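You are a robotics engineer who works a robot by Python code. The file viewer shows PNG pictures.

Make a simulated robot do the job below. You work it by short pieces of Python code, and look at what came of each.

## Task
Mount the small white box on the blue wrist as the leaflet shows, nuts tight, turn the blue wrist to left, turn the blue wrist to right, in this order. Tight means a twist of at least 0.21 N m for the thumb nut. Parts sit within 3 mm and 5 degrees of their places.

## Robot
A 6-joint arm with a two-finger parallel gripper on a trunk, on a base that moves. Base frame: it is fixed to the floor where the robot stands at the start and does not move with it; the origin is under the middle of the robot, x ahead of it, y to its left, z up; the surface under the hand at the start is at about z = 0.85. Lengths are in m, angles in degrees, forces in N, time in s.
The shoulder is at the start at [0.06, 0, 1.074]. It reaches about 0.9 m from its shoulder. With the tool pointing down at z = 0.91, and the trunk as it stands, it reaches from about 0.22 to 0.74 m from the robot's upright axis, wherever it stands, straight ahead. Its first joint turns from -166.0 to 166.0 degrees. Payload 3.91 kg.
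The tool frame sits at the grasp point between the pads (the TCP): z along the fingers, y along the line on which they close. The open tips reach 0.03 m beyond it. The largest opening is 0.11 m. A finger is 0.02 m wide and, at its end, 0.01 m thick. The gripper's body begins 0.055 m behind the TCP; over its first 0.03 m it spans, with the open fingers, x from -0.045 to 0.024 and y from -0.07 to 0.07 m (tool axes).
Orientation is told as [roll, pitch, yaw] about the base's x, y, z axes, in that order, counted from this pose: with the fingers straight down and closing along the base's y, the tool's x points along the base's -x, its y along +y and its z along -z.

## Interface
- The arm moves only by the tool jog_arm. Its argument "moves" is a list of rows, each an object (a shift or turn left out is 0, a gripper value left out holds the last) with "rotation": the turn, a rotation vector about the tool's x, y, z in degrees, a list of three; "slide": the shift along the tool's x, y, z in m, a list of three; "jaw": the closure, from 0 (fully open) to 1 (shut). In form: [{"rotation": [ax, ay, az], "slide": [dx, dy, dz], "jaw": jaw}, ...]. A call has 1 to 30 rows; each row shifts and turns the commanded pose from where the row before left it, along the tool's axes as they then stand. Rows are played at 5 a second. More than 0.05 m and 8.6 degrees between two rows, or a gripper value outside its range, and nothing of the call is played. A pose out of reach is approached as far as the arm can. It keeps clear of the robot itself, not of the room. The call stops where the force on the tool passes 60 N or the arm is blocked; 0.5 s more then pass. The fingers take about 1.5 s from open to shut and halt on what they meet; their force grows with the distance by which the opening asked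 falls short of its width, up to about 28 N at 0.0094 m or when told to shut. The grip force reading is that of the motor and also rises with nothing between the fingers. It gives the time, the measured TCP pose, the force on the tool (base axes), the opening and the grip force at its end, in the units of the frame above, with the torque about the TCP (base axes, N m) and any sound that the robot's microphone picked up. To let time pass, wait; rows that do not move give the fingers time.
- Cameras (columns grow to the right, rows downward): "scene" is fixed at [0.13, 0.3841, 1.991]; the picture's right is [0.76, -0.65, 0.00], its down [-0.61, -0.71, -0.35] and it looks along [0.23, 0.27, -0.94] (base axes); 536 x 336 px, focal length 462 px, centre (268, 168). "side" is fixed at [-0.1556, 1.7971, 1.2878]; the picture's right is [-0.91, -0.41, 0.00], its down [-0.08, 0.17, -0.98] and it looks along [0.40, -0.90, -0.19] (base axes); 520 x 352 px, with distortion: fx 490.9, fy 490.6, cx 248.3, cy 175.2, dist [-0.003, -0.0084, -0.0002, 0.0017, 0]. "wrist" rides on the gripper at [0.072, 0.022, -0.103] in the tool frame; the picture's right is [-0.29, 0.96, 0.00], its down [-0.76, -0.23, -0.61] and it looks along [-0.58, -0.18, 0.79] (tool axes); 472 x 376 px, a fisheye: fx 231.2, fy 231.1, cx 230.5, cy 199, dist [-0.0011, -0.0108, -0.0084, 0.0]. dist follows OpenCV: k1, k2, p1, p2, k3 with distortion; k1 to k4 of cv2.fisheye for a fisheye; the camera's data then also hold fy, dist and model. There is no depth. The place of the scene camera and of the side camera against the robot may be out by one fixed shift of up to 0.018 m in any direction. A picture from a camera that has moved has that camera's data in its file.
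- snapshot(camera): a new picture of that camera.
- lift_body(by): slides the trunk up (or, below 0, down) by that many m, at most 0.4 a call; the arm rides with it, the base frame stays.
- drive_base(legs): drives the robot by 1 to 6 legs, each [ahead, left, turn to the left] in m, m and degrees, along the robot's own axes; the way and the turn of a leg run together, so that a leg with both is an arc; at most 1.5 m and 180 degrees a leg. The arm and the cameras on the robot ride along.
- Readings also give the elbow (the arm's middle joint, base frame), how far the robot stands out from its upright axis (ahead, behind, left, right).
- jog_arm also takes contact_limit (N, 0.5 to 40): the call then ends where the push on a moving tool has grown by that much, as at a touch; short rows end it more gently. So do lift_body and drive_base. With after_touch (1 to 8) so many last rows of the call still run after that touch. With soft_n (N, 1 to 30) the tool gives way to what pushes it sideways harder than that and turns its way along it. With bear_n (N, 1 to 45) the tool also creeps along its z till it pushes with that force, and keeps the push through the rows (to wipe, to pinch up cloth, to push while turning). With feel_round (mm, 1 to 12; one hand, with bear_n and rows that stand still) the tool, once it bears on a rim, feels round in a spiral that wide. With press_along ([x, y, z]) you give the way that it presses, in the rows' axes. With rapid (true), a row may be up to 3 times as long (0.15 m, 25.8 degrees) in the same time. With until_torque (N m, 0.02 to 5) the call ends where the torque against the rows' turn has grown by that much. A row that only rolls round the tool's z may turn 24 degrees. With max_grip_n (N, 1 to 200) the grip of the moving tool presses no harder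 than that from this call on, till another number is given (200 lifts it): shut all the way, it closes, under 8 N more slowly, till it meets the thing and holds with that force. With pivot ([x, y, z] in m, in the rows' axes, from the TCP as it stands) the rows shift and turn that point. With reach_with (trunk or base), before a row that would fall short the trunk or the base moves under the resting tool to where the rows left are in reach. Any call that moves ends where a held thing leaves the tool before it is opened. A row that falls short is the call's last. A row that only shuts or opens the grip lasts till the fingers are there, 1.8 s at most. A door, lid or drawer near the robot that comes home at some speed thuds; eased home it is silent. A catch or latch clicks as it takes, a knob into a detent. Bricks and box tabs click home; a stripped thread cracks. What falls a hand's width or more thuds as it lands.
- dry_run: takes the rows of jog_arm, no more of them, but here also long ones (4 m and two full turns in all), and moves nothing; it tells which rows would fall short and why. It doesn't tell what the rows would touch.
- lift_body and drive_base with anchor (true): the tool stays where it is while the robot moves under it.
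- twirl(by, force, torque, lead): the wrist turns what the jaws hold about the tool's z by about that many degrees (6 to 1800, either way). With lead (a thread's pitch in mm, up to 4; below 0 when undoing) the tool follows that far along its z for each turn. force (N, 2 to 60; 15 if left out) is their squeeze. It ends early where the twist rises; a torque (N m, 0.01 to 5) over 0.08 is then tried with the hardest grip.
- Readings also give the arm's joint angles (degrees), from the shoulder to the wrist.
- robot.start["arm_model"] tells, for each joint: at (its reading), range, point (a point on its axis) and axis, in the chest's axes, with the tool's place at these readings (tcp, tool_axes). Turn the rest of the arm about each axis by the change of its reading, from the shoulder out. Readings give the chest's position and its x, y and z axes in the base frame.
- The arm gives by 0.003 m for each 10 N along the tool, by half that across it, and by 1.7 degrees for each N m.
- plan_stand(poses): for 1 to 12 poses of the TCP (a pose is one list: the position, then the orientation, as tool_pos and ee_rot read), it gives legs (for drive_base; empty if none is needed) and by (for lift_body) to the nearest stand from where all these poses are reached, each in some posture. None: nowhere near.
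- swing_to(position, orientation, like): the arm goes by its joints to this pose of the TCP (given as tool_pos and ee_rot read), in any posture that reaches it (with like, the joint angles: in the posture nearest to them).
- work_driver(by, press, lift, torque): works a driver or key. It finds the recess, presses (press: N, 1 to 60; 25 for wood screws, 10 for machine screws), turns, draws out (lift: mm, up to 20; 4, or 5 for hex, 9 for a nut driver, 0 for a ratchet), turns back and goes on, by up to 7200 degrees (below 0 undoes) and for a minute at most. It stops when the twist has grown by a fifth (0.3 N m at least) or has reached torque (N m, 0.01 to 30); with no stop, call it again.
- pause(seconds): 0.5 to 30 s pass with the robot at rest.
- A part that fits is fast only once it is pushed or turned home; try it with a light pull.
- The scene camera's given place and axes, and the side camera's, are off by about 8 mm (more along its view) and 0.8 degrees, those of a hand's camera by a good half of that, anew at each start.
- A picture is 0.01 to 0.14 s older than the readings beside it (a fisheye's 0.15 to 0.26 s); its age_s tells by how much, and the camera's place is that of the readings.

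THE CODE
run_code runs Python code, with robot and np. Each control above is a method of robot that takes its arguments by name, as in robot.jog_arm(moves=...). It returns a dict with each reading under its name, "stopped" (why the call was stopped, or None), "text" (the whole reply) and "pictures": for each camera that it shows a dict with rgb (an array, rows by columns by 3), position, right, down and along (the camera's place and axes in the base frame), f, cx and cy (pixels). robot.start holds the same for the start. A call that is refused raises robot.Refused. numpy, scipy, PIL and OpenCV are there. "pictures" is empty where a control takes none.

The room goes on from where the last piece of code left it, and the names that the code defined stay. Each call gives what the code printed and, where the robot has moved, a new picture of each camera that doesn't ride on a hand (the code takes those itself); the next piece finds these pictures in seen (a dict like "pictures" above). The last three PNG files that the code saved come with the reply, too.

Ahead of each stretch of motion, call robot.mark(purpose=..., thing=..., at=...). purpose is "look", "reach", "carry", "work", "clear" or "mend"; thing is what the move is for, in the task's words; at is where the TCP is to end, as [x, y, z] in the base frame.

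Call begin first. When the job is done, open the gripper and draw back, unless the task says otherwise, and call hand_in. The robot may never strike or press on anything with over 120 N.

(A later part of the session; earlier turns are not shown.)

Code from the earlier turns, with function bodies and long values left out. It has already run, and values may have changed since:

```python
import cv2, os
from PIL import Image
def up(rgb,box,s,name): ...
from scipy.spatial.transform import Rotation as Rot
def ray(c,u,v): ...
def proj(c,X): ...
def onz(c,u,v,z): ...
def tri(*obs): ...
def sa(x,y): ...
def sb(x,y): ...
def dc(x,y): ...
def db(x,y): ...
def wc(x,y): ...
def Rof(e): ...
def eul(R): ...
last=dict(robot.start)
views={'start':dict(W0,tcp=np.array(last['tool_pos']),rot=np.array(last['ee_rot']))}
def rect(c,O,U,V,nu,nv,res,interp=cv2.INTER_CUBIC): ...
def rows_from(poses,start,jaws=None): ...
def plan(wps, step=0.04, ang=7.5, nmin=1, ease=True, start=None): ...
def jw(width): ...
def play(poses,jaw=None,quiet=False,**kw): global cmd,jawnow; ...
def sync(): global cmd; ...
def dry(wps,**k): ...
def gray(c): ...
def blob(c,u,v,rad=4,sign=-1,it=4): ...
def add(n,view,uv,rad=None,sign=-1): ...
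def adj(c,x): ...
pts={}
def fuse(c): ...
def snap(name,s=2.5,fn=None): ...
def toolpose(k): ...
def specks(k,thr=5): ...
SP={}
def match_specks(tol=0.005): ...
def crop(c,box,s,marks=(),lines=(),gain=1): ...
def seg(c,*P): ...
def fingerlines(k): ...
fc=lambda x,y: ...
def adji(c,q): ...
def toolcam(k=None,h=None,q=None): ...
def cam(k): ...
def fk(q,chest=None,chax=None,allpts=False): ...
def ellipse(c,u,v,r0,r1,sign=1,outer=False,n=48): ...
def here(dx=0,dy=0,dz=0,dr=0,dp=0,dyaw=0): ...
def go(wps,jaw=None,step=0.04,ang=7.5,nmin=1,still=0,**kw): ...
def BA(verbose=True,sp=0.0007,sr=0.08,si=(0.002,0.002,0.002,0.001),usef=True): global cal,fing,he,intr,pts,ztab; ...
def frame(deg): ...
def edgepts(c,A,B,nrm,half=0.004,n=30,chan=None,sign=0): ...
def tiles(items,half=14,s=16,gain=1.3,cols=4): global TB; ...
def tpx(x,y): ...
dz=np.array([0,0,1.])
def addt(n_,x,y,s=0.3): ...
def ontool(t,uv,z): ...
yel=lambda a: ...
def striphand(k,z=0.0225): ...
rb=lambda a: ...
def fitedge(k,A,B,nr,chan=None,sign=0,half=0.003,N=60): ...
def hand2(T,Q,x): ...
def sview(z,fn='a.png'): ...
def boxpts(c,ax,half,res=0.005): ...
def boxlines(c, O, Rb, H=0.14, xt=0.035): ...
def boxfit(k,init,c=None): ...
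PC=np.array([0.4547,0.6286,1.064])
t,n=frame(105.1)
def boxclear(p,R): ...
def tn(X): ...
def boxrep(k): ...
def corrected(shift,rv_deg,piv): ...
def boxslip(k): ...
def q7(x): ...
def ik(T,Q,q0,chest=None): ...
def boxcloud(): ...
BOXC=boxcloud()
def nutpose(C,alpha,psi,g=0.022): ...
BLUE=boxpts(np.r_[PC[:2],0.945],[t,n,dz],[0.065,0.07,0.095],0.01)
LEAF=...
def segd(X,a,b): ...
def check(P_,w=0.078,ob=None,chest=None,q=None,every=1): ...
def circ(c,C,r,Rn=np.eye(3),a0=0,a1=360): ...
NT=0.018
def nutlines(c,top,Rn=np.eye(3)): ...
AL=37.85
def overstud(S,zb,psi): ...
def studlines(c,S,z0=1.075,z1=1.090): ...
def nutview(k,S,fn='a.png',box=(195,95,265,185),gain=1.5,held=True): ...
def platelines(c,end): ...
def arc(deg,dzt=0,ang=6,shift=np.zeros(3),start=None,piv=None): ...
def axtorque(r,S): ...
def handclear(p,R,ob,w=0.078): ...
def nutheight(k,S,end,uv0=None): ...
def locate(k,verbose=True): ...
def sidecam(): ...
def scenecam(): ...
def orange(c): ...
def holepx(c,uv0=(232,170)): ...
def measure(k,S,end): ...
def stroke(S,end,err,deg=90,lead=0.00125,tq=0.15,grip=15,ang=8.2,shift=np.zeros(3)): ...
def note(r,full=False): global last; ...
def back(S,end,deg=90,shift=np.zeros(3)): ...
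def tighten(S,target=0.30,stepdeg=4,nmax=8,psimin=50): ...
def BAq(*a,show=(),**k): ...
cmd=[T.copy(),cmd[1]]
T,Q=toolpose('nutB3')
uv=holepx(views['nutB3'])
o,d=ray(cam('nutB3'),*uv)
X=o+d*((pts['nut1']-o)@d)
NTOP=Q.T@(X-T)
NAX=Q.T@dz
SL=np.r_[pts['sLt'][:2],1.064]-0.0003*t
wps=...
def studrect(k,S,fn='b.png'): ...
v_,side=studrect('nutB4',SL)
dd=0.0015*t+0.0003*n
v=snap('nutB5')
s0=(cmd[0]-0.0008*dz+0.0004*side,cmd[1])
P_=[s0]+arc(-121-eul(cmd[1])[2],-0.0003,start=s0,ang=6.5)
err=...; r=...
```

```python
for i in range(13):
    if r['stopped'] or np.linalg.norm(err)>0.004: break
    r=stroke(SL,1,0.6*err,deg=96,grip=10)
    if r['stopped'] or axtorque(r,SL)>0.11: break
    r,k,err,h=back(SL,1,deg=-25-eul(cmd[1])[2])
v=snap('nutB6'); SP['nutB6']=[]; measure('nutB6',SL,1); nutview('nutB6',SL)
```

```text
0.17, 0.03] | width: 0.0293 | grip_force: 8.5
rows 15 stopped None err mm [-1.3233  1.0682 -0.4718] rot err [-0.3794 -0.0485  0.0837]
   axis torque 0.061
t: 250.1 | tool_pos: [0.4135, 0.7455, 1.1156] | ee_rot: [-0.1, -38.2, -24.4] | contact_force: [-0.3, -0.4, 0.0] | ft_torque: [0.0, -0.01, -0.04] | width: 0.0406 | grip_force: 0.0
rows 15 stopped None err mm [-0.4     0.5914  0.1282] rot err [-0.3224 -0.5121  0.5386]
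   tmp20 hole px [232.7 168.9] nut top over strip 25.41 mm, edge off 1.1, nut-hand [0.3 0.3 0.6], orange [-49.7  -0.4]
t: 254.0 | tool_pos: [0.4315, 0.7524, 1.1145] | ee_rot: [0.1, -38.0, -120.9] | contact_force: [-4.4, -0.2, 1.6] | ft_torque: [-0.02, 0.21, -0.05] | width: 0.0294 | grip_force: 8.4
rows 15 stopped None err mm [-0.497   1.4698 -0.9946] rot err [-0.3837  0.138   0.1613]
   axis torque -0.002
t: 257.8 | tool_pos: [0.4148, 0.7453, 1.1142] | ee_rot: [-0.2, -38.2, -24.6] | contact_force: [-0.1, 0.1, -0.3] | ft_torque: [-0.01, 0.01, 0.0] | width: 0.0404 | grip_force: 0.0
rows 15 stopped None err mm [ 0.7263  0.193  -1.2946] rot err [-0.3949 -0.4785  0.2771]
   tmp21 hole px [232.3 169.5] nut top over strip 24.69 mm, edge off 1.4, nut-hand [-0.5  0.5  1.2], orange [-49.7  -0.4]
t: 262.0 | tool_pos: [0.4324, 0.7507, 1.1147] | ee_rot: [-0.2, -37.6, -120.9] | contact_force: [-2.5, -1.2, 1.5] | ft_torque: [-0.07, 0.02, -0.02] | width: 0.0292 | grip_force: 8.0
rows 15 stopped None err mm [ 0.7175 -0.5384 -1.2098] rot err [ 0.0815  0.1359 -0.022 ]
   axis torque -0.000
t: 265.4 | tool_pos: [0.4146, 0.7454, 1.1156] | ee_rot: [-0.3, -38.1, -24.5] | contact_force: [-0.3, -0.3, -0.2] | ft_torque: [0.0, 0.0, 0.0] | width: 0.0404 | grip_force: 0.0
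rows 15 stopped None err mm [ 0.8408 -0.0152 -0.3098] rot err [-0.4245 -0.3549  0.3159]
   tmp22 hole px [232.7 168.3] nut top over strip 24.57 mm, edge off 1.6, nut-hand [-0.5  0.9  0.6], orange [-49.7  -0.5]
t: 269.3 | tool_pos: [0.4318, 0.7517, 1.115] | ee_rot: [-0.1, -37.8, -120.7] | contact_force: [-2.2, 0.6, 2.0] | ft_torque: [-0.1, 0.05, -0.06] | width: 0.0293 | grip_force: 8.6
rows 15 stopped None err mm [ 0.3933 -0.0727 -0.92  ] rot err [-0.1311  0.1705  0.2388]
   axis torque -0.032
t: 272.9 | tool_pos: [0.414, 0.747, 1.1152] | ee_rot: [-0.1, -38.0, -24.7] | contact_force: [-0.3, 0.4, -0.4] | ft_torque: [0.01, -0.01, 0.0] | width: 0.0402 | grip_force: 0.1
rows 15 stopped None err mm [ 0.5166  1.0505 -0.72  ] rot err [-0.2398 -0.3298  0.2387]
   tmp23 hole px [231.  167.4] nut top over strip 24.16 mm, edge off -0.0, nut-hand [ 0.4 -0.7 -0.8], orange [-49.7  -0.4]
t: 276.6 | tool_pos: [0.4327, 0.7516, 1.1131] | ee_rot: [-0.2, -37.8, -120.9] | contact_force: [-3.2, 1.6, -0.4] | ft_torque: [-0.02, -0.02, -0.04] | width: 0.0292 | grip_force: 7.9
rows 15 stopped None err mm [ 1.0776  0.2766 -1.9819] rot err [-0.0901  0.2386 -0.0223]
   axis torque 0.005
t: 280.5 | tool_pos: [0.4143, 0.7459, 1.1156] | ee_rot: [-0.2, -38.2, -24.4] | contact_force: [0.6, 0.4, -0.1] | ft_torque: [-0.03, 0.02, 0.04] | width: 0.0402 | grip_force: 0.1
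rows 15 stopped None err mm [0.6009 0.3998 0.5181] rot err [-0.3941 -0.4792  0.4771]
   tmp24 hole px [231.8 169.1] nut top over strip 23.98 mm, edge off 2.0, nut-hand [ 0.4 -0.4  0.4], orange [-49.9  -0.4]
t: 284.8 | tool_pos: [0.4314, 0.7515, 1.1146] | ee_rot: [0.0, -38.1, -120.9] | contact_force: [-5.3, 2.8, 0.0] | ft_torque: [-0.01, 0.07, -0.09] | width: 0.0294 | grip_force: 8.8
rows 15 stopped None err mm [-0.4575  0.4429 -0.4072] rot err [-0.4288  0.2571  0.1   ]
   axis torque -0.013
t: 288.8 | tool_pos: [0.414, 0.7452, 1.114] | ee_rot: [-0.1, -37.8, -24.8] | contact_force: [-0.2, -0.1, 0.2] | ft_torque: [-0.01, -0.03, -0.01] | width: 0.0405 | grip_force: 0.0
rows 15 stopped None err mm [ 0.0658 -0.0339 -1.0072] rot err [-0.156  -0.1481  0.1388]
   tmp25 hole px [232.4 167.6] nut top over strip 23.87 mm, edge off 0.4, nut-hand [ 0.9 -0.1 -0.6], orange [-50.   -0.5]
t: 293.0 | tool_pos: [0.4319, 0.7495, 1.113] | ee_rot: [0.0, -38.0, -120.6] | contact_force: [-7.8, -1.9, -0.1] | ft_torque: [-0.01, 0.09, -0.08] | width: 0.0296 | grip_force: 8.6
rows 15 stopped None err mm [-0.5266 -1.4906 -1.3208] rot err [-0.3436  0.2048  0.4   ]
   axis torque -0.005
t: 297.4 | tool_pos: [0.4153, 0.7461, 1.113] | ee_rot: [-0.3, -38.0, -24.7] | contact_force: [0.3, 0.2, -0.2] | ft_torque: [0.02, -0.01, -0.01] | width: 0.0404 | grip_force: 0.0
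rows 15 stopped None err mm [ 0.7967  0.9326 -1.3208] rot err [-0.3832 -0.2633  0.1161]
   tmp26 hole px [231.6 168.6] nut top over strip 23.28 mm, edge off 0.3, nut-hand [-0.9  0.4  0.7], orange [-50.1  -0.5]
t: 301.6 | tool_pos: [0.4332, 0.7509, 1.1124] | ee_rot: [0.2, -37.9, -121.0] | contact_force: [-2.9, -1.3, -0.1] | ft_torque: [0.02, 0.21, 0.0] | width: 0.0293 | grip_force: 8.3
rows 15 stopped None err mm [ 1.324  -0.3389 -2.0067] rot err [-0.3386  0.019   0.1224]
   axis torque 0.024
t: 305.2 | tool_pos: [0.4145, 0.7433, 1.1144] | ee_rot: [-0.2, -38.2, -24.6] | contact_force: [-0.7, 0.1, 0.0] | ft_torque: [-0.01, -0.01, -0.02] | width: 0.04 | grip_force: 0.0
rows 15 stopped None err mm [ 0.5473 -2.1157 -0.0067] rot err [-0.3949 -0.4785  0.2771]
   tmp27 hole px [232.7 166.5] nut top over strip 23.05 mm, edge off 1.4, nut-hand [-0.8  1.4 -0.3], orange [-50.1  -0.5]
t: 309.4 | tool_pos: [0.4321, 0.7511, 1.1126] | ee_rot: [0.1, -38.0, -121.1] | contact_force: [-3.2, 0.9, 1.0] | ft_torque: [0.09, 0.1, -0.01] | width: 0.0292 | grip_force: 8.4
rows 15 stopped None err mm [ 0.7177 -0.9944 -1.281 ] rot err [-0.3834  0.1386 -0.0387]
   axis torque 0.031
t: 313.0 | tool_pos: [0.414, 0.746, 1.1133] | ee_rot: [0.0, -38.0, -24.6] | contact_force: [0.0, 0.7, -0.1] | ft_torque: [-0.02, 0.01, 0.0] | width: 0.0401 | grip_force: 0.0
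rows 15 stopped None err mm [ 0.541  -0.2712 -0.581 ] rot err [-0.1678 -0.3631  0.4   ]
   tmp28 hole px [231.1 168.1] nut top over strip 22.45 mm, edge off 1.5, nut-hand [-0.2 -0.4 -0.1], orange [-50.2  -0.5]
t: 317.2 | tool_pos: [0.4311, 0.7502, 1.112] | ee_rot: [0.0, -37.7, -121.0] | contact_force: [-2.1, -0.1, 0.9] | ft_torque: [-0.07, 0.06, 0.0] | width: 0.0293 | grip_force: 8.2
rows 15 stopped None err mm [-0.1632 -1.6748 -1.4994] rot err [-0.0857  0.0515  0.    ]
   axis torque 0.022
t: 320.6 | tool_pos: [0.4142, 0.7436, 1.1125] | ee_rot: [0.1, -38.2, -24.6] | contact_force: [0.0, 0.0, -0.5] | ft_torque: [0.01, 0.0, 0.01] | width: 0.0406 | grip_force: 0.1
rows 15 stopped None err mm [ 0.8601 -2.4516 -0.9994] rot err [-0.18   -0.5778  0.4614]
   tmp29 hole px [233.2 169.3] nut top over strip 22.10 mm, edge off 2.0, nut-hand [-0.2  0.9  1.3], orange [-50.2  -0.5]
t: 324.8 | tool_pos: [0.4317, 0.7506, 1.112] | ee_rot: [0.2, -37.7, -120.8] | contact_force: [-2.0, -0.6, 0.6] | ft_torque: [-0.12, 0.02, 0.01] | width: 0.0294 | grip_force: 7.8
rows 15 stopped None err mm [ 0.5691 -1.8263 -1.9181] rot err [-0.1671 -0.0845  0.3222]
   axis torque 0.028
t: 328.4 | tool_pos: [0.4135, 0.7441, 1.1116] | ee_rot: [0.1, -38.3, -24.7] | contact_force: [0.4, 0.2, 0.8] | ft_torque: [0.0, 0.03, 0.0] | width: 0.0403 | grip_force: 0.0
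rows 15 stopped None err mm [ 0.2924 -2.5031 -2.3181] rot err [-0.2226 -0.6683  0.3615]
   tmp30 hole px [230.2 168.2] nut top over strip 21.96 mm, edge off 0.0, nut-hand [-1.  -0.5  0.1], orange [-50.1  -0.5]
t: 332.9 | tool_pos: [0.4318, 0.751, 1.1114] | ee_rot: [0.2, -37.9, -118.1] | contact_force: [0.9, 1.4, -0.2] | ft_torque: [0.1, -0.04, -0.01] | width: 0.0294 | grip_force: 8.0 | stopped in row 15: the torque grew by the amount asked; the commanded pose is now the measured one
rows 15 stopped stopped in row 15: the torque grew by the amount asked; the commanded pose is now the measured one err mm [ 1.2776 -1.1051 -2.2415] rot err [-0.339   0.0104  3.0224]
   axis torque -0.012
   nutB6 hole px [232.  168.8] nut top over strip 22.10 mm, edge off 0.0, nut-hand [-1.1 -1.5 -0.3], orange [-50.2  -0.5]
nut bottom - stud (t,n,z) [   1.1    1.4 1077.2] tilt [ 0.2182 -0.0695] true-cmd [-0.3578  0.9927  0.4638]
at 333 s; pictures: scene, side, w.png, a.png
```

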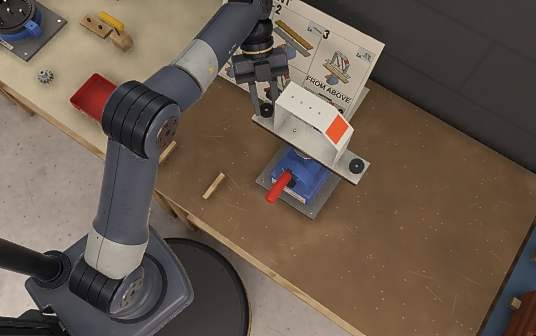

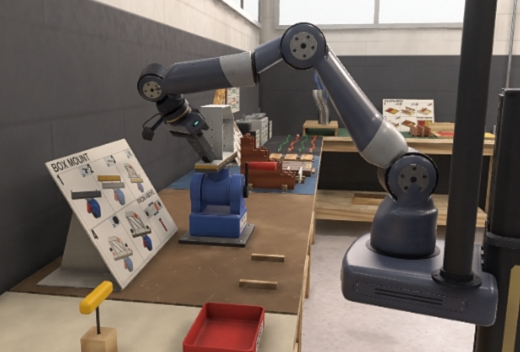

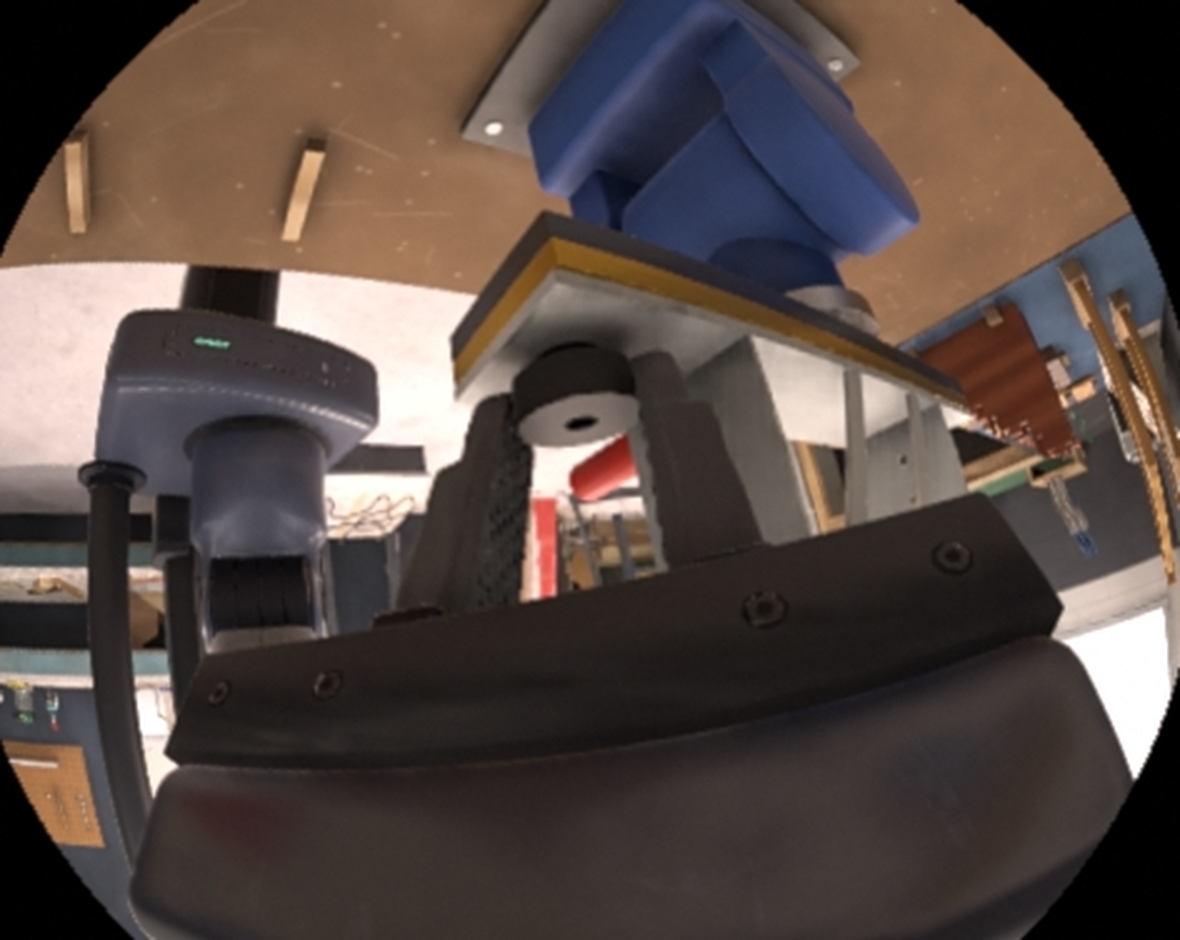

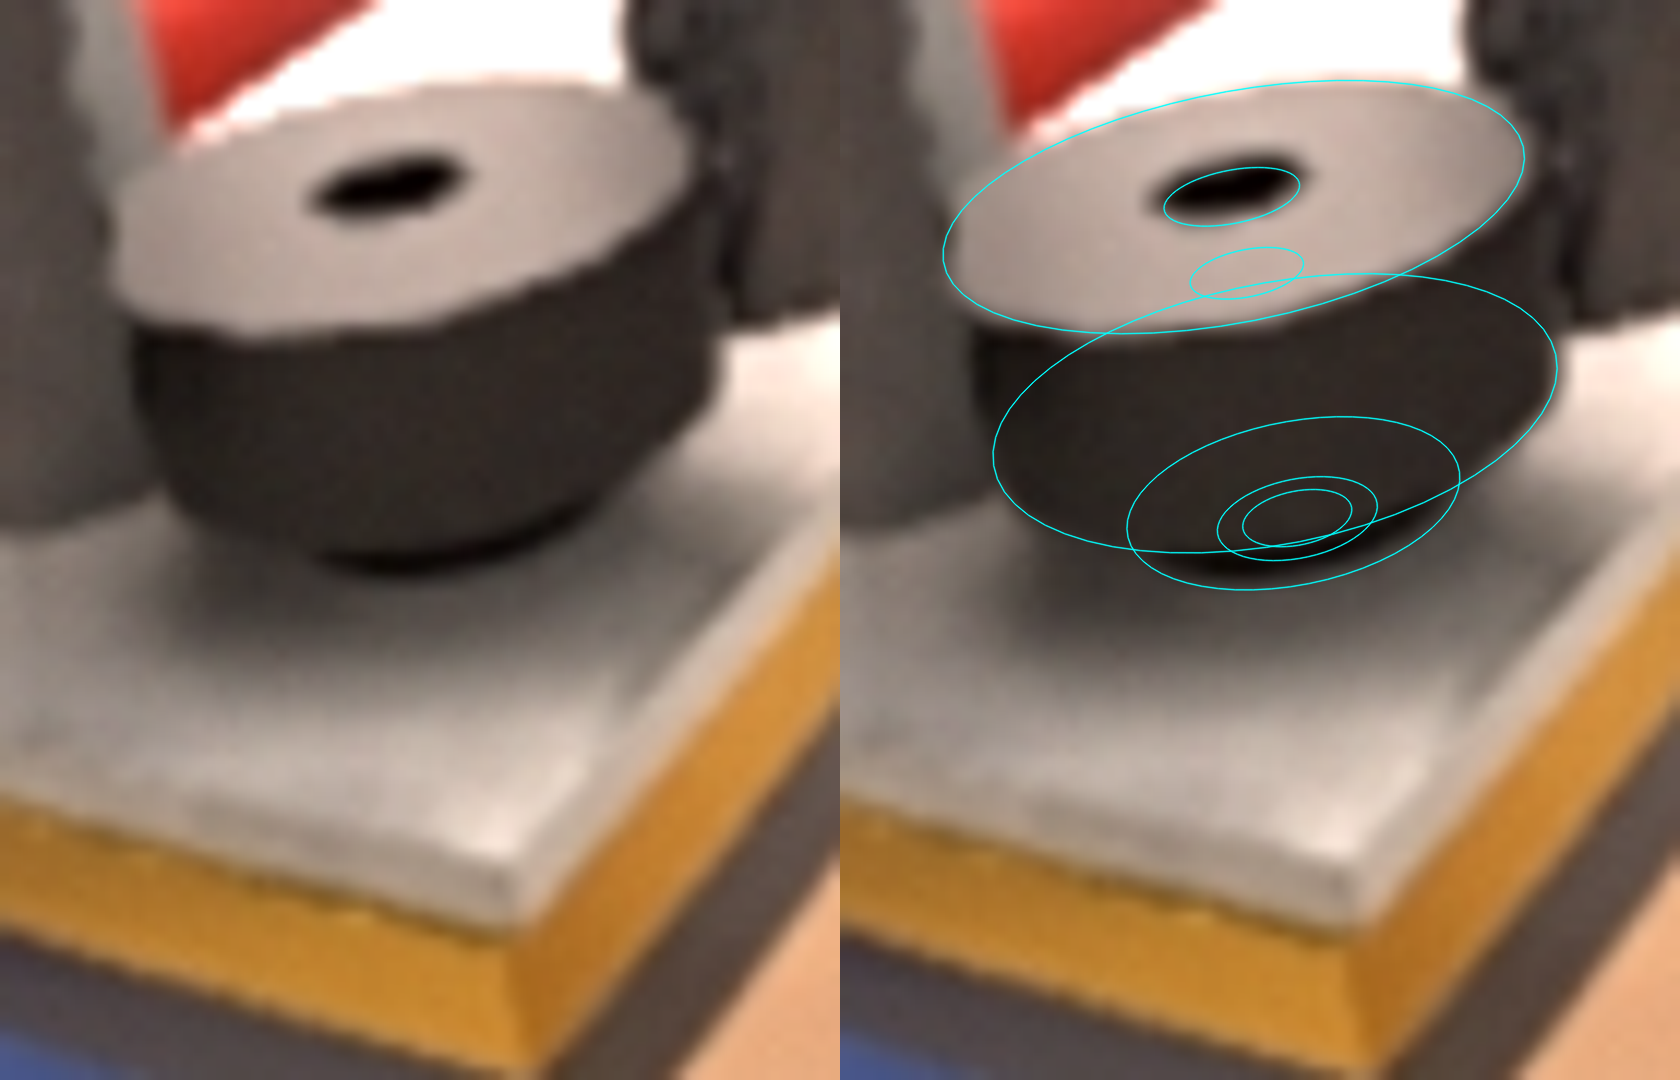

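```python
print(last['joint angles']); dr=robot.dry_run(moves=rows_from(arc(-9,0,ang=2),cmd))['text']; print(dr); check([arc(-9,0)[-1]],w=0.0294,ob=np.vstack([BOXC,LEAF]))
if 'every row' in dr:
    r=tighten(SL,target=0.2,nmax=1,stepdeg=4,psimin=-128)
    if axtorque(r,SL)<0.32: r=tighten(SL,target=0.3,nmax=1,stepdeg=3,psimin=-128)
    print(last['joint angles'])
    v=snap('nutB7'); SP['nutB7']=[]; measure('nutB7',SL,1)
```

```text
[-20.0, 45.5, 0.0, 52.3, -26.0, 110.1, 135.3]
every row is in reach
0 [0.434 0.75  1.111] [-18  48  48 -23 115 142] 0.00 hand [ 11  43  14 109  54] arm [193 111  94]
t: 333.7 | tool_pos: [0.4319, 0.7511, 1.1113] | ee_rot: [0.0, -38.0, -121.6] | contact_force: [0.0, -1.0, 0.1] | ft_torque: [0.11, -0.12, 0.26] | width: 0.0286 | grip_force: 26.3
rows 2 stopped None err mm [-0.6811  0.5291 -0.1   ] rot err [-0.0017  0.1867  0.377 ]
   axis torque 0.253
t: 334.5 | tool_pos: [0.4322, 0.7515, 1.1122] | ee_rot: [0.2, -38.0, -124.2] | contact_force: [1.1, -2.7, 0.1] | ft_torque: [-0.05, 0.04, 0.35] | width: 0.0286 | grip_force: 26.8
rows 2 stopped None err mm [-0.9463  1.286   0.8   ] rot err [-0.0823  0.0569  0.9   ]
   axis torque 0.319
[-18.9, 47.3, 0.0, 49.3, -23.8, 113.4, 139.5]
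   nutB7 hole px [232.  168.9] nut top over strip 21.83 mm, edge off 0.6, nut-hand [-1.3 -1.5 -0.3], orange [-50.1  -0.4]
at 335 s; pictures: scene, side, w.png
```

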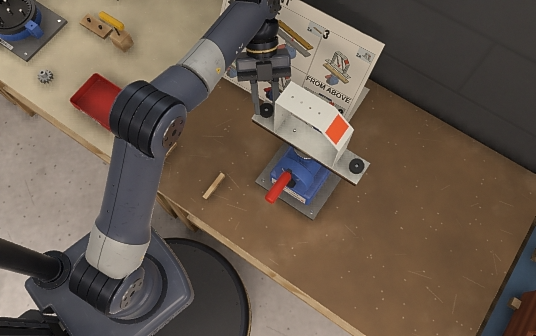

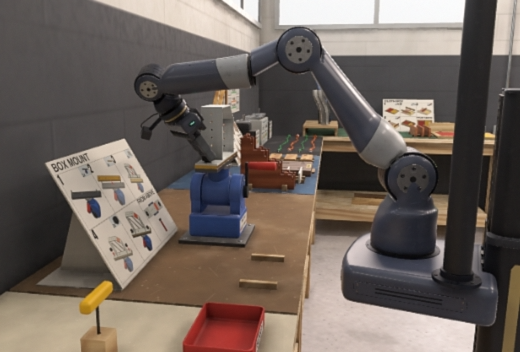

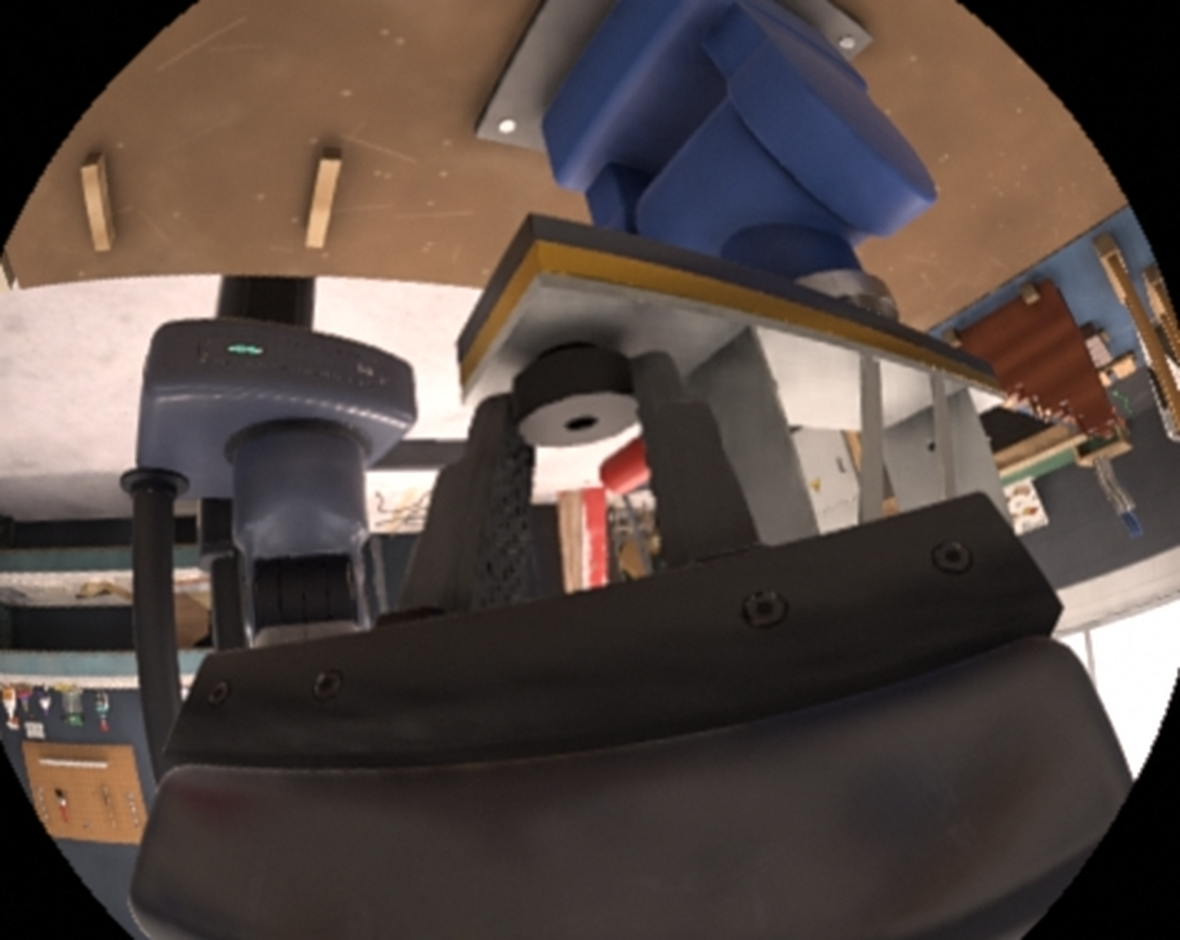

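```python
def grid(im,step=50):
    im=np.clip(im*1.4,0,255).astype(np.uint8)
    for x in range(0,im.shape[1],step): cv2.line(im,(x,0),(x,im.shape[0]),(0,255,0) if x==im.shape[1]//2 else (0,140,140),1)
    for y in range(0,im.shape[0],step): cv2.line(im,(0,y),(im.shape[1],y),(0,255,0) if y==im.shape[0]//2 else (0,140,140),1)
    return im
ims=[grid(rect(cam(k),np.r_[PC[:2],1.02]-0.1*n,n,-dz,500,500,0.0004)) for k in ('nutB5','nutA6','D')]
ims2=[grid(rect(cam(k),np.r_[PC[:2],0.99]-0.062*n,-t,-dz,500,500,0.0004)) for k in ('box1','start','stand')]
Image.fromarray(np.vstack([np.hstack(ims),np.hstack(ims2)])).save('a.png')
print('tickR',tn(tri((cam('box1'),*wc(1092,335)),(cam('start'),350+563/7-.5,40+422/7-.5),(cam('box4'),*wc(1154,371)))[0]))
print('tickL',tn(tri((cam('stand'),100+612/5-.5,95+302/5-.5),(cam('S'),*sa(240,371)))[0]))
print('hub',tn(tri((cam('box1'),*wc(1084,258)),(cam('start'),350+535/7-.5,40+338/7-.5),(cam('stand'),100+567/5-.5,95+258/5-.5))[0]))
```

```text
tickR [ -20.4  -69.8 1010.8]
tickL [  21.8  -69.6 1013.4]
hub [  5.8 -76.4 975.7]
at 335 s; pictures: a.png
```

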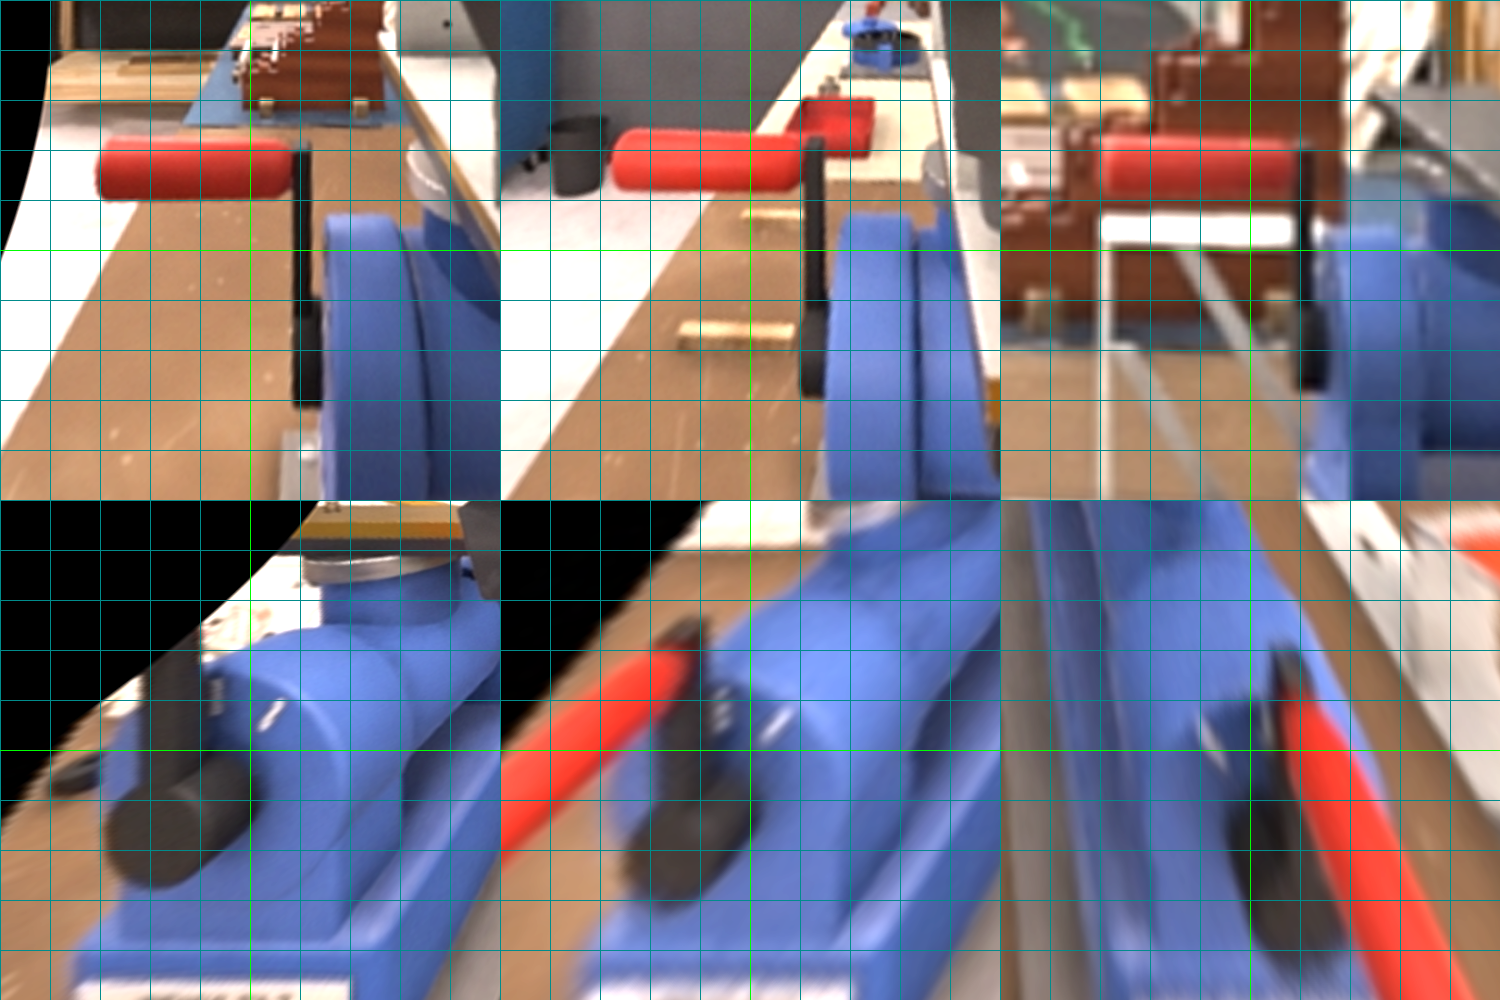

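```python
ims2=[]
for k in ('box1','start','stand'):
    im=rect(cam(k),np.r_[PC[:2],1.0]-0.070*n,-t,-dz,600,600,0.0002)
    for a in (-40,-35,-30,0,30,35,40):
        s_,c_=np.sin(np.radians(a)),np.cos(np.radians(a)); cv2.line(im,(int(300+240*s_),int(400-240*c_)),(int(300+300*s_),int(400-300*c_)),(0,255,0),1); cv2.line(im,(300,400),(int(300+130*s_),int(400-130*c_)),(0,255,0),1)
    cv2.circle(im,(300,400),250,(0,255,255),1); ims2.append(im)
Image.fromarray(np.hstack(ims2)).save('a.png')
HUB=np.r_[PC[:2],0.980]; HG=HUB-0.118*n+0.075*dz-0.0003*t
Qh=Rof([0,0,15.1]); Th=HG+0.010*dz
wps=[list(cmd[0]+0.028*dz+0.018*t+0.004*n)+[0,-33,-112],[0.37,0.785,1.175,0,-20,-58],[0.322,0.665,1.165,0,-4,0],list(Th+0.05*dz)+[0,0,15.1]]
P_=plan(wps,step=0.035); q=check(P_+[(Th,Qh)],w=0.040)
def crank(a0,a1,step=3,base=None):
    T0,Q0=base or (Th,Qh); N=max(1,int(np.ceil(abs(a1-a0)/step))); out=[]
    for a in np.linspace(a0,a1,N+1)[1:]:
        dR=Rot.from_rotvec(-n*np.radians(a)).as_matrix(); out.append((HUB+dR@(T0-HUB),dR@Q0))
    return out
print('left',tn(crank(0,35)[-1][0]))
q=check(crank(0,42,14),w=0.024,ob=np.vstack([BOXC,BLUE]),q=q); q=check(crank(42,-42,14),w=0.024,ob=np.vstack([BOXC,BLUE]),q=q)
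print(robot.dry_run(moves=rows_from(P_+[(Th,Qh)]+crank(0,42,21)+crank(42,-42,21),cmd))['text'])
```

```text
0 [0.433 0.755 1.118] [-20  47  49 -24 113 138] 0.00 hand [ 12  15  21 118  62] arm [204 124 106]
1 [0.433 0.764 1.131] [-21  44  50 -24 111 134] 0.00 hand [ 21  26  30 131  76] arm [219 140 121]
2 [0.432 0.77  1.142] [-22  42  52 -25 108 129] 0.00 hand [ 29  35  39 146  87] arm [237 157 136]
3 [0.428 0.773 1.149] [-23  39  55 -25 104 123] 0.00 hand [ 36  42  46 155  96] arm [253 175 147]
4 [0.421 0.777 1.156] [-24  35  58 -25 100 118] 0.00 hand [ 43  50  53 161 104] arm [260 193 158]
5 [0.412 0.779 1.162] [-24  32  62 -25  97 113] 0.00 hand [ 51  58  60 168 112] arm [267 213 168]
6 [0.402 0.782 1.167] [-25  28  66 -24  93 107] 0.00 hand [ 57  66  69 176 119] arm [273 231 175]
7 [0.391 0.783 1.171] [-25  25  70 -24  90 101] 0.00 hand [ 63  70  77 185 127] arm [278 249 181]
8 [0.381 0.784 1.174] [-26  22  73 -22  87  95] 0.00 hand [ 68  74  79 187 128] arm [282 265 184]
9 [0.372 0.785 1.175] [-25  19  76 -21  84  88] 0.00 hand [ 73  77  80 189 129] arm [284 278 185]
10 [0.365 0.784 1.175] [-25  17  79 -19  81  80] 0.00 hand [ 76  78  79 189 126] arm [286 288 183]
11 [0.358 0.778 1.175] [-23  14  81 -16  79  72] 0.00 hand [ 77  77  74 185 121] arm [288 298 178]
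12 [0.35  0.767 1.174] [-21  12  84 -13  77  62] 0.00 hand [ 78  74  68 179 115] arm [289 307 172]
13 [0.343 0.754 1.173] [-18  10  86 -10  76  52] 0.00 hand [ 78  70  61 172 108] arm [290 315 165]
14 [0.336 0.737 1.172] [-14   9  87  -7  76  40] 0.00 hand [ 74  69  55 166 102] arm [290 321 158]
15 [0.33  0.719 1.171] [-10   8  88  -4  76  29] 0.00 hand [ 70  70  51 161  97] arm [290 325 153]
16 [0.325 0.699 1.169] [-6  7 89 -2 77 17] 0.00 hand [ 69  75  48 159  92] arm [290 326 148]
17 [0.322 0.677 1.167] [-2  8 89 -1 79  6] 0.00 hand [ 71  78  46 158  88] arm [290 324 145]
18 [0.323 0.654 1.161] [ 2  9 88  0 80 -5] 0.00 hand [ 75  64  46 157  82] arm [290 317 140]
19 [0.33  0.627 1.141] [  6  12  88   0  78 -15] 0.00 hand [ 57  42  44 152  65] arm [288 301 121]
20 [0.337 0.608 1.123] [  9  15  88   0  77 -22] 0.00 hand [ 31  25  44 150  53] arm [286 286 104]
21 [0.341 0.598 1.115] [ 10  16  88   0  76 -25] 0.00 hand [ 18  18  45 142  48] arm [284 279  96]
22 [0.341 0.598 1.065] [ 10  19  93   0  67 -25] 0.00 hand [ 8  8 45 92 45] arm [280 262  62]
left [  48.5 -118.  1049.8]
0 [0.335 0.617 1.063] [  0  17  98 -15  62  -8] 0.00 hand [ 37  37  45 150  45] arm [352 273  58]
1 [0.33  0.636 1.055] [-10  17 103 -32  62  11] 0.00 hand [ 37  37  45 144  45] arm [352 273  66]
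2 [0.326 0.653 1.043] [-19  21 106 -47  66  30] 0.00 hand [ 37  37  45 141  52] arm [337 260 104]
0 [0.33  0.636 1.055] [-10  17 103 -32  62  11] 0.00 hand [ 37  37  45 144  45] arm [352 273  66]
1 [0.335 0.617 1.063] [  0  17  98 -15  62  -8] 0.00 hand [ 37  37  45 150  45] arm [352 273  58]
2 [0.341 0.598 1.065] [ 10  19  93   0  67 -25] 0.00 hand [ 37  37  45 150  45] arm [345 262  62]
3 [0.346 0.578 1.062] [ 19  25  87  12  76 -38] 0.00 hand [ 37  37  45 150  45] arm [326 243  67]
4 [0.351 0.559 1.055] [ 25  32  81  21  86 -46] 0.00 hand [ 37  37  45 147  45] arm [301 219  81]
5 [0.356 0.543 1.043] [ 30  41  75  28  96 -51] 0.00 hand [ 37  37  45 141  52] arm [272 194 106]
every row is in reach
at 335 s; pictures: scene, side, a.png
```

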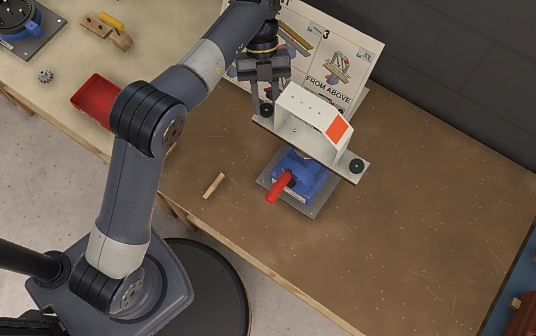

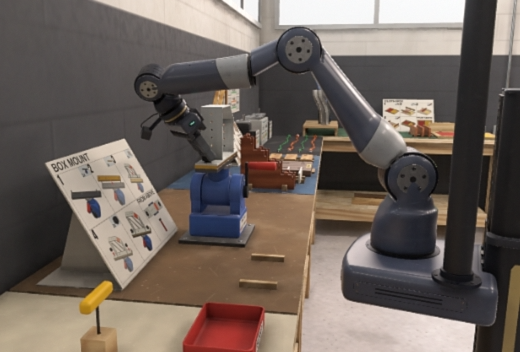

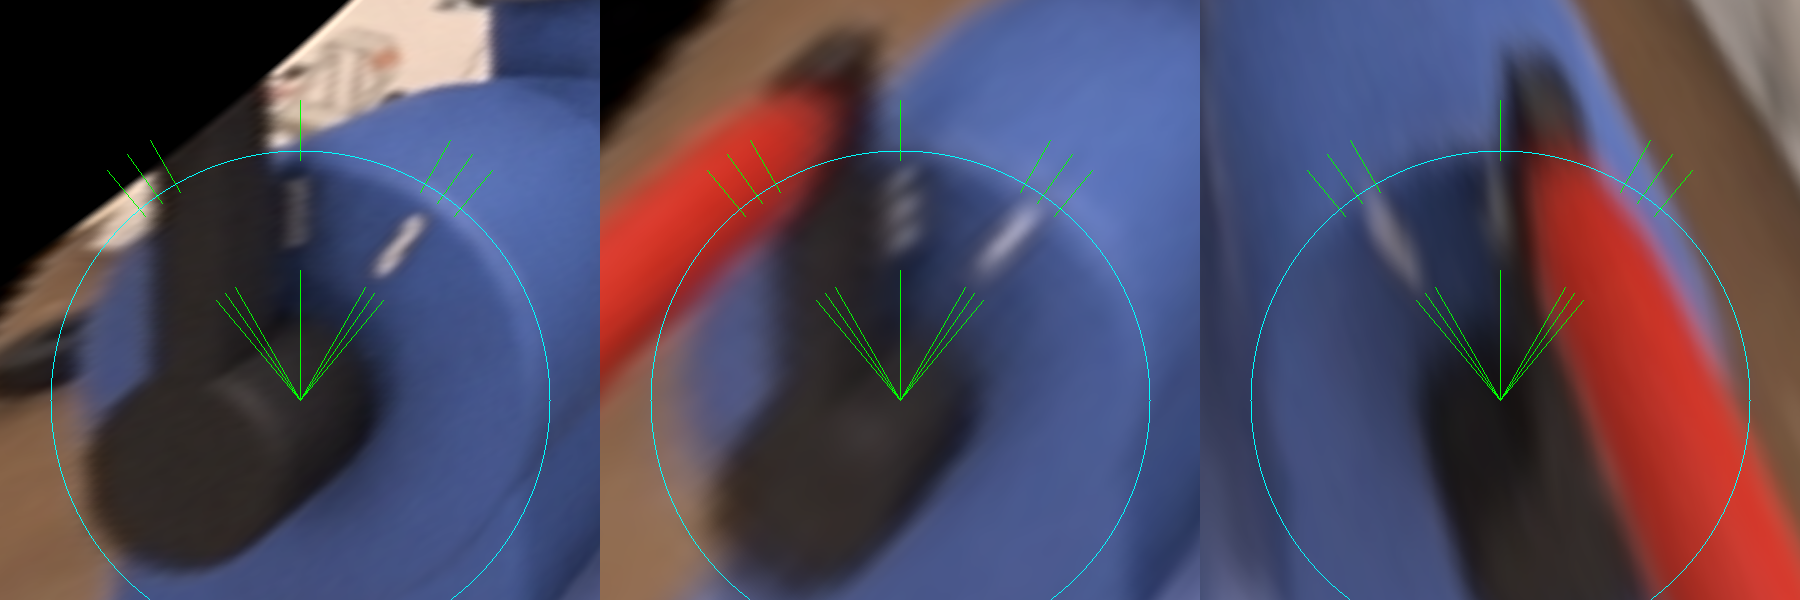

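```python
robot.mark(purpose='clear',thing='second thumb nut',at=[float(x) for x in wps[0][:3]])
r=play([tuple(cmd)],jaw=[jw(0.040)])
robot.mark(purpose='reach',thing='red handle of the blue wrist',at=[float(x) for x in Th])
r=play(P_+[P_[-1]]*2)
v=snap('h1'); locate('h1'); T,Q=toolpose('h1'); print(tn(T),eul(Q))
im=grid(rect(cam('h1'),HG,-t,-n,600,600,0.0002)); Image.fromarray(im).save('a.png')
Image.fromarray(crop(sidecam(),(175,95,290,185),10,gain=1.2)).save('b.png')
```

```text
t: 335.9 | tool_pos: [0.4319, 0.7509, 1.1129] | ee_rot: [0.1, -38.1, -124.9] | contact_force: [-0.7, -0.4, 0.1] | mean force: [0.05, -0.47, 0.04] | ft_torque: [0.0, -0.03, -0.02] | width: 0.0399 | grip_force: 0.1
rows 1 stopped None err mm [-1.2463  0.686   1.5   ] rot err [-0.1186  0.1793  0.1384]
t: 341.5 | tool_pos: [0.3402, 0.5991, 1.1167] | ee_rot: [-0.3, 0.1, 15.2] | contact_force: [-0.7, -0.2, 1.5] | mean force: [0.25, -0.09, -0.29] | ft_torque: [0.0, 0.0, -0.02] | width: 0.0399 | grip_force: 0.0
rows 24 stopped None err mm [-0.6524  1.5292  1.7   ] rot err [-0.3157  0.0181  0.1003]
h1 specks 49 [-0.4 -0.7  0.3]
[   1.  -118.6 1116.5] [-0.3094  0.0238 15.2027]
at 341 s; pictures: scene, side, w.png, a.png, b.png
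```

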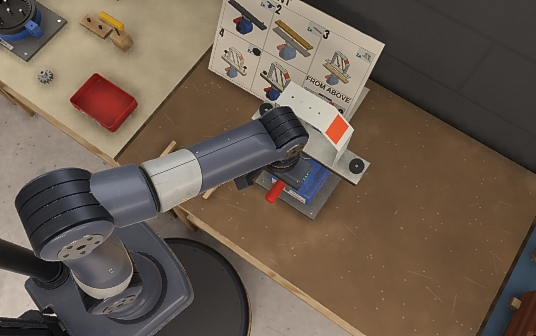

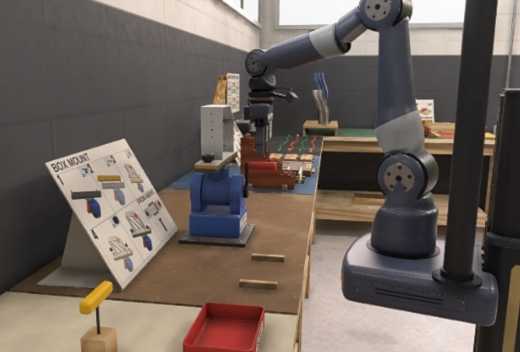

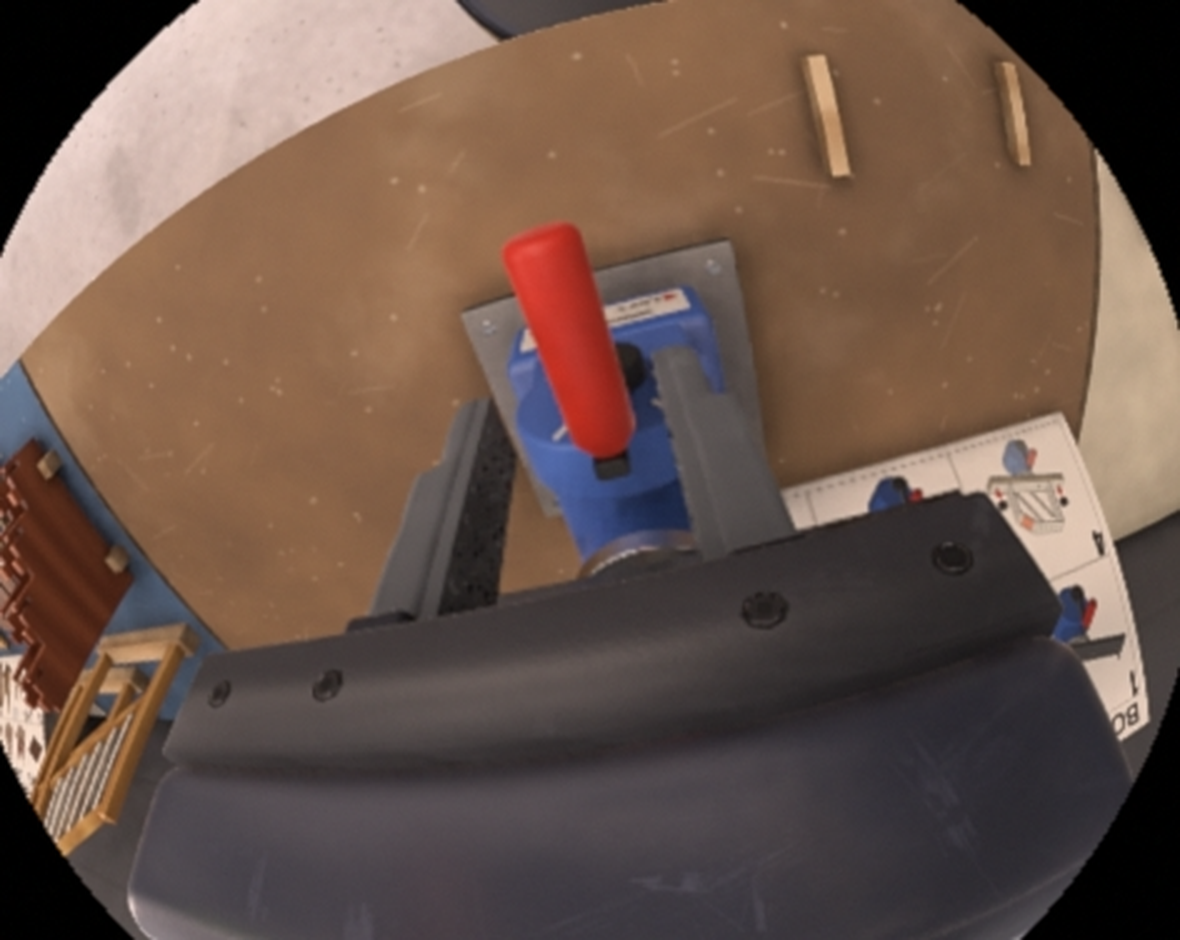

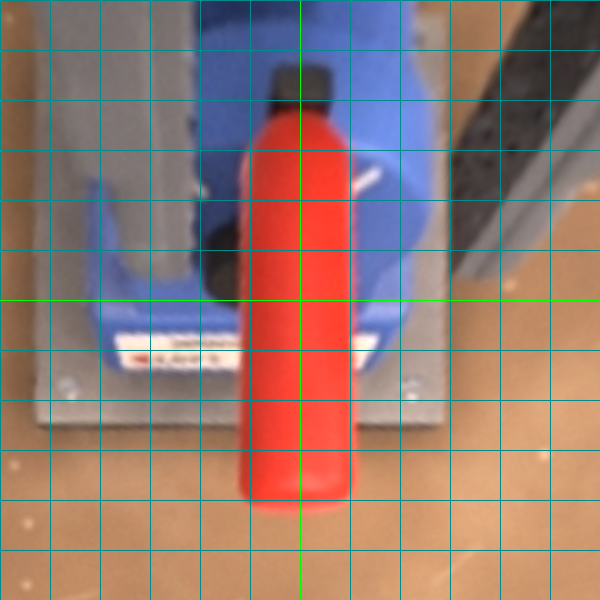

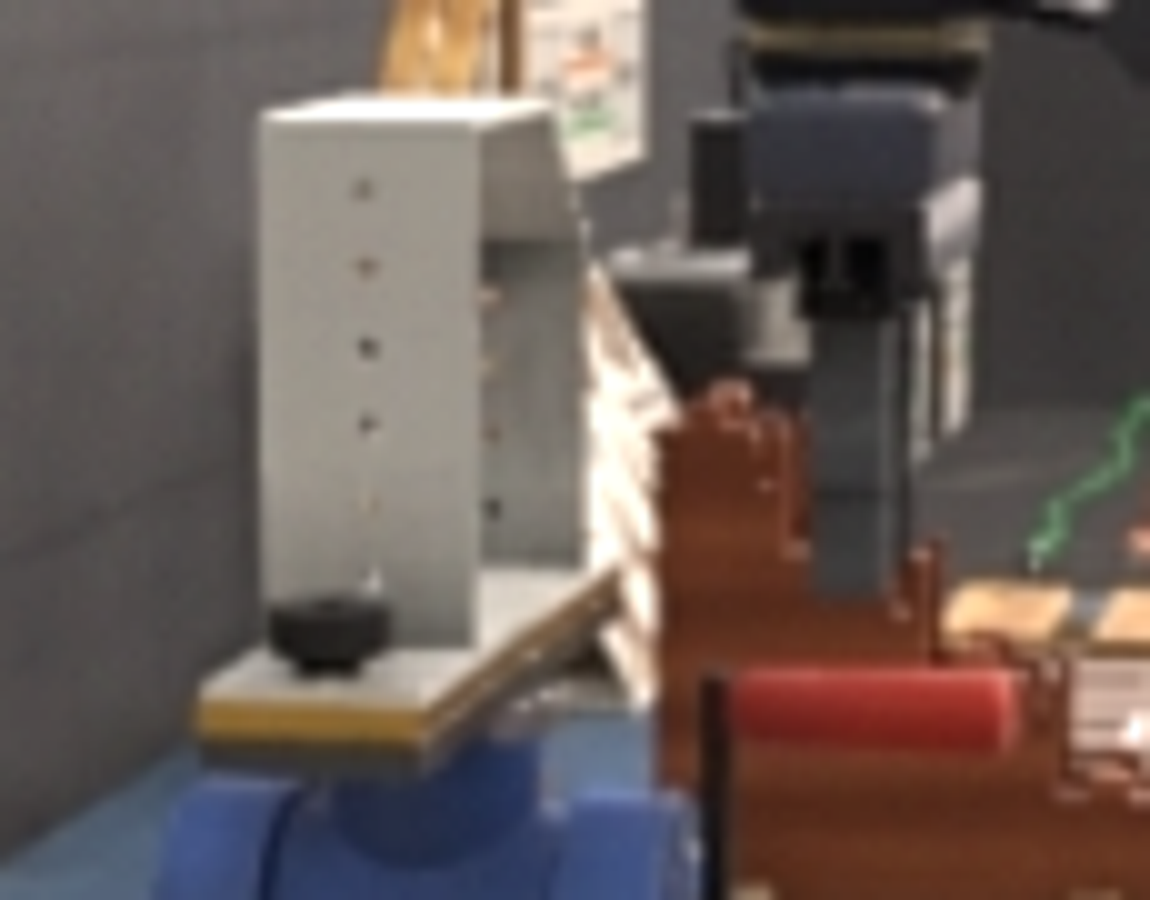

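```python
cmd=[T.copy(),Q.copy()]
HG=HG+0.0006*t; HUB=HUB+0.0004*t; Th=HG+0.007*dz
r=go([list(Th)+[0,0,15.1]],step=0.018,jaw=jw(0.036))
if not r['stopped'] and np.linalg.norm(r['contact_force'])<3:
    r=play([tuple(cmd)],jaw=[1.0],max_grip_n=200)
    def crep(r):
        T=np.array(r['tool_pos']);F=np.array(r['contact_force']);M=np.array(r['ft_torque']); d=T-HUB; a=np.degrees(np.arctan2(d@t,d[2])); rad=d-(d@n)*n; L=np.linalg.norm(rad); rad/=L; tg=np.cross(-n,rad)
        zt=-Rof(r['ee_rot'])[:,2]
        print('   angle pos %.1f tool %.1f radius %.1f | F tang %.1f rad %.1f ax %.1f | M own %.2f, about hub %.2f'%(a,np.degrees(np.arctan2(zt@t,zt[2])),L*1000,F@tg,F@rad,F@n,M@-n,(M+np.cross(d,F))@-n))
    crep(r)
    robot.mark(purpose='work',thing='blue wrist, to left',at=[float(x) for x in crank(0,35)[-1][0]])
    r=play(crank(0,15,3),contact_limit=30); crep(r)
    v=snap('h2')
```

```text
t: 343.0 | tool_pos: [0.3404, 0.5986, 1.0628] | ee_rot: [0.5, 0.0, 15.2] | contact_force: [-0.3, 0.6, -0.1] | ft_torque: [-0.02, 0.0, 0.0] | width: 0.0366 | grip_force: 0.0
rows 5 stopped None err mm [-0.2961  0.4499  0.8   ] rot err [0.4826 0.1307 0.1   ]
t: 343.7 | tool_pos: [0.3417, 0.5973, 1.0613] | ee_rot: [0.5, 0.0, 15.2] | contact_force: [-0.6, 0.5, 0.7] | mean force: [-0.01, 0.0, -0.08] | ft_torque: [0.0, -0.02, -0.03] | width: 0.0228 | grip_force: 28.4
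rows 1 stopped None err mm [ 1.0039 -0.8501 -0.7   ] rot err [0.4826 0.1307 0.1   ]
   angle pos -0.8 tool -0.5 radius 81.3 | F tang 0.6 rad 0.7 ax -0.4 | M own 0.01, about hub 0.06
t: 345.2 | tool_pos: [0.3357, 0.6135, 1.0595] | ee_rot: [-15.2, -0.3, 15.3] | contact_force: [2.5, -14.1, -0.4] | ft_torque: [-0.35, -0.17, 0.08] | width: 0.0228 | grip_force: 28.1
rows 5 stopped None err mm [ 0.5335 -5.1438  0.2682] rot err [-0.1143 -0.3419  0.1995]
   angle pos 11.4 tool 15.2 radius 81.1 | F tang -13.9 rad -3.2 ax -1.3 | M own 0.38, about hub -0.75
at 345 s; pictures: scene, side, w.png
```

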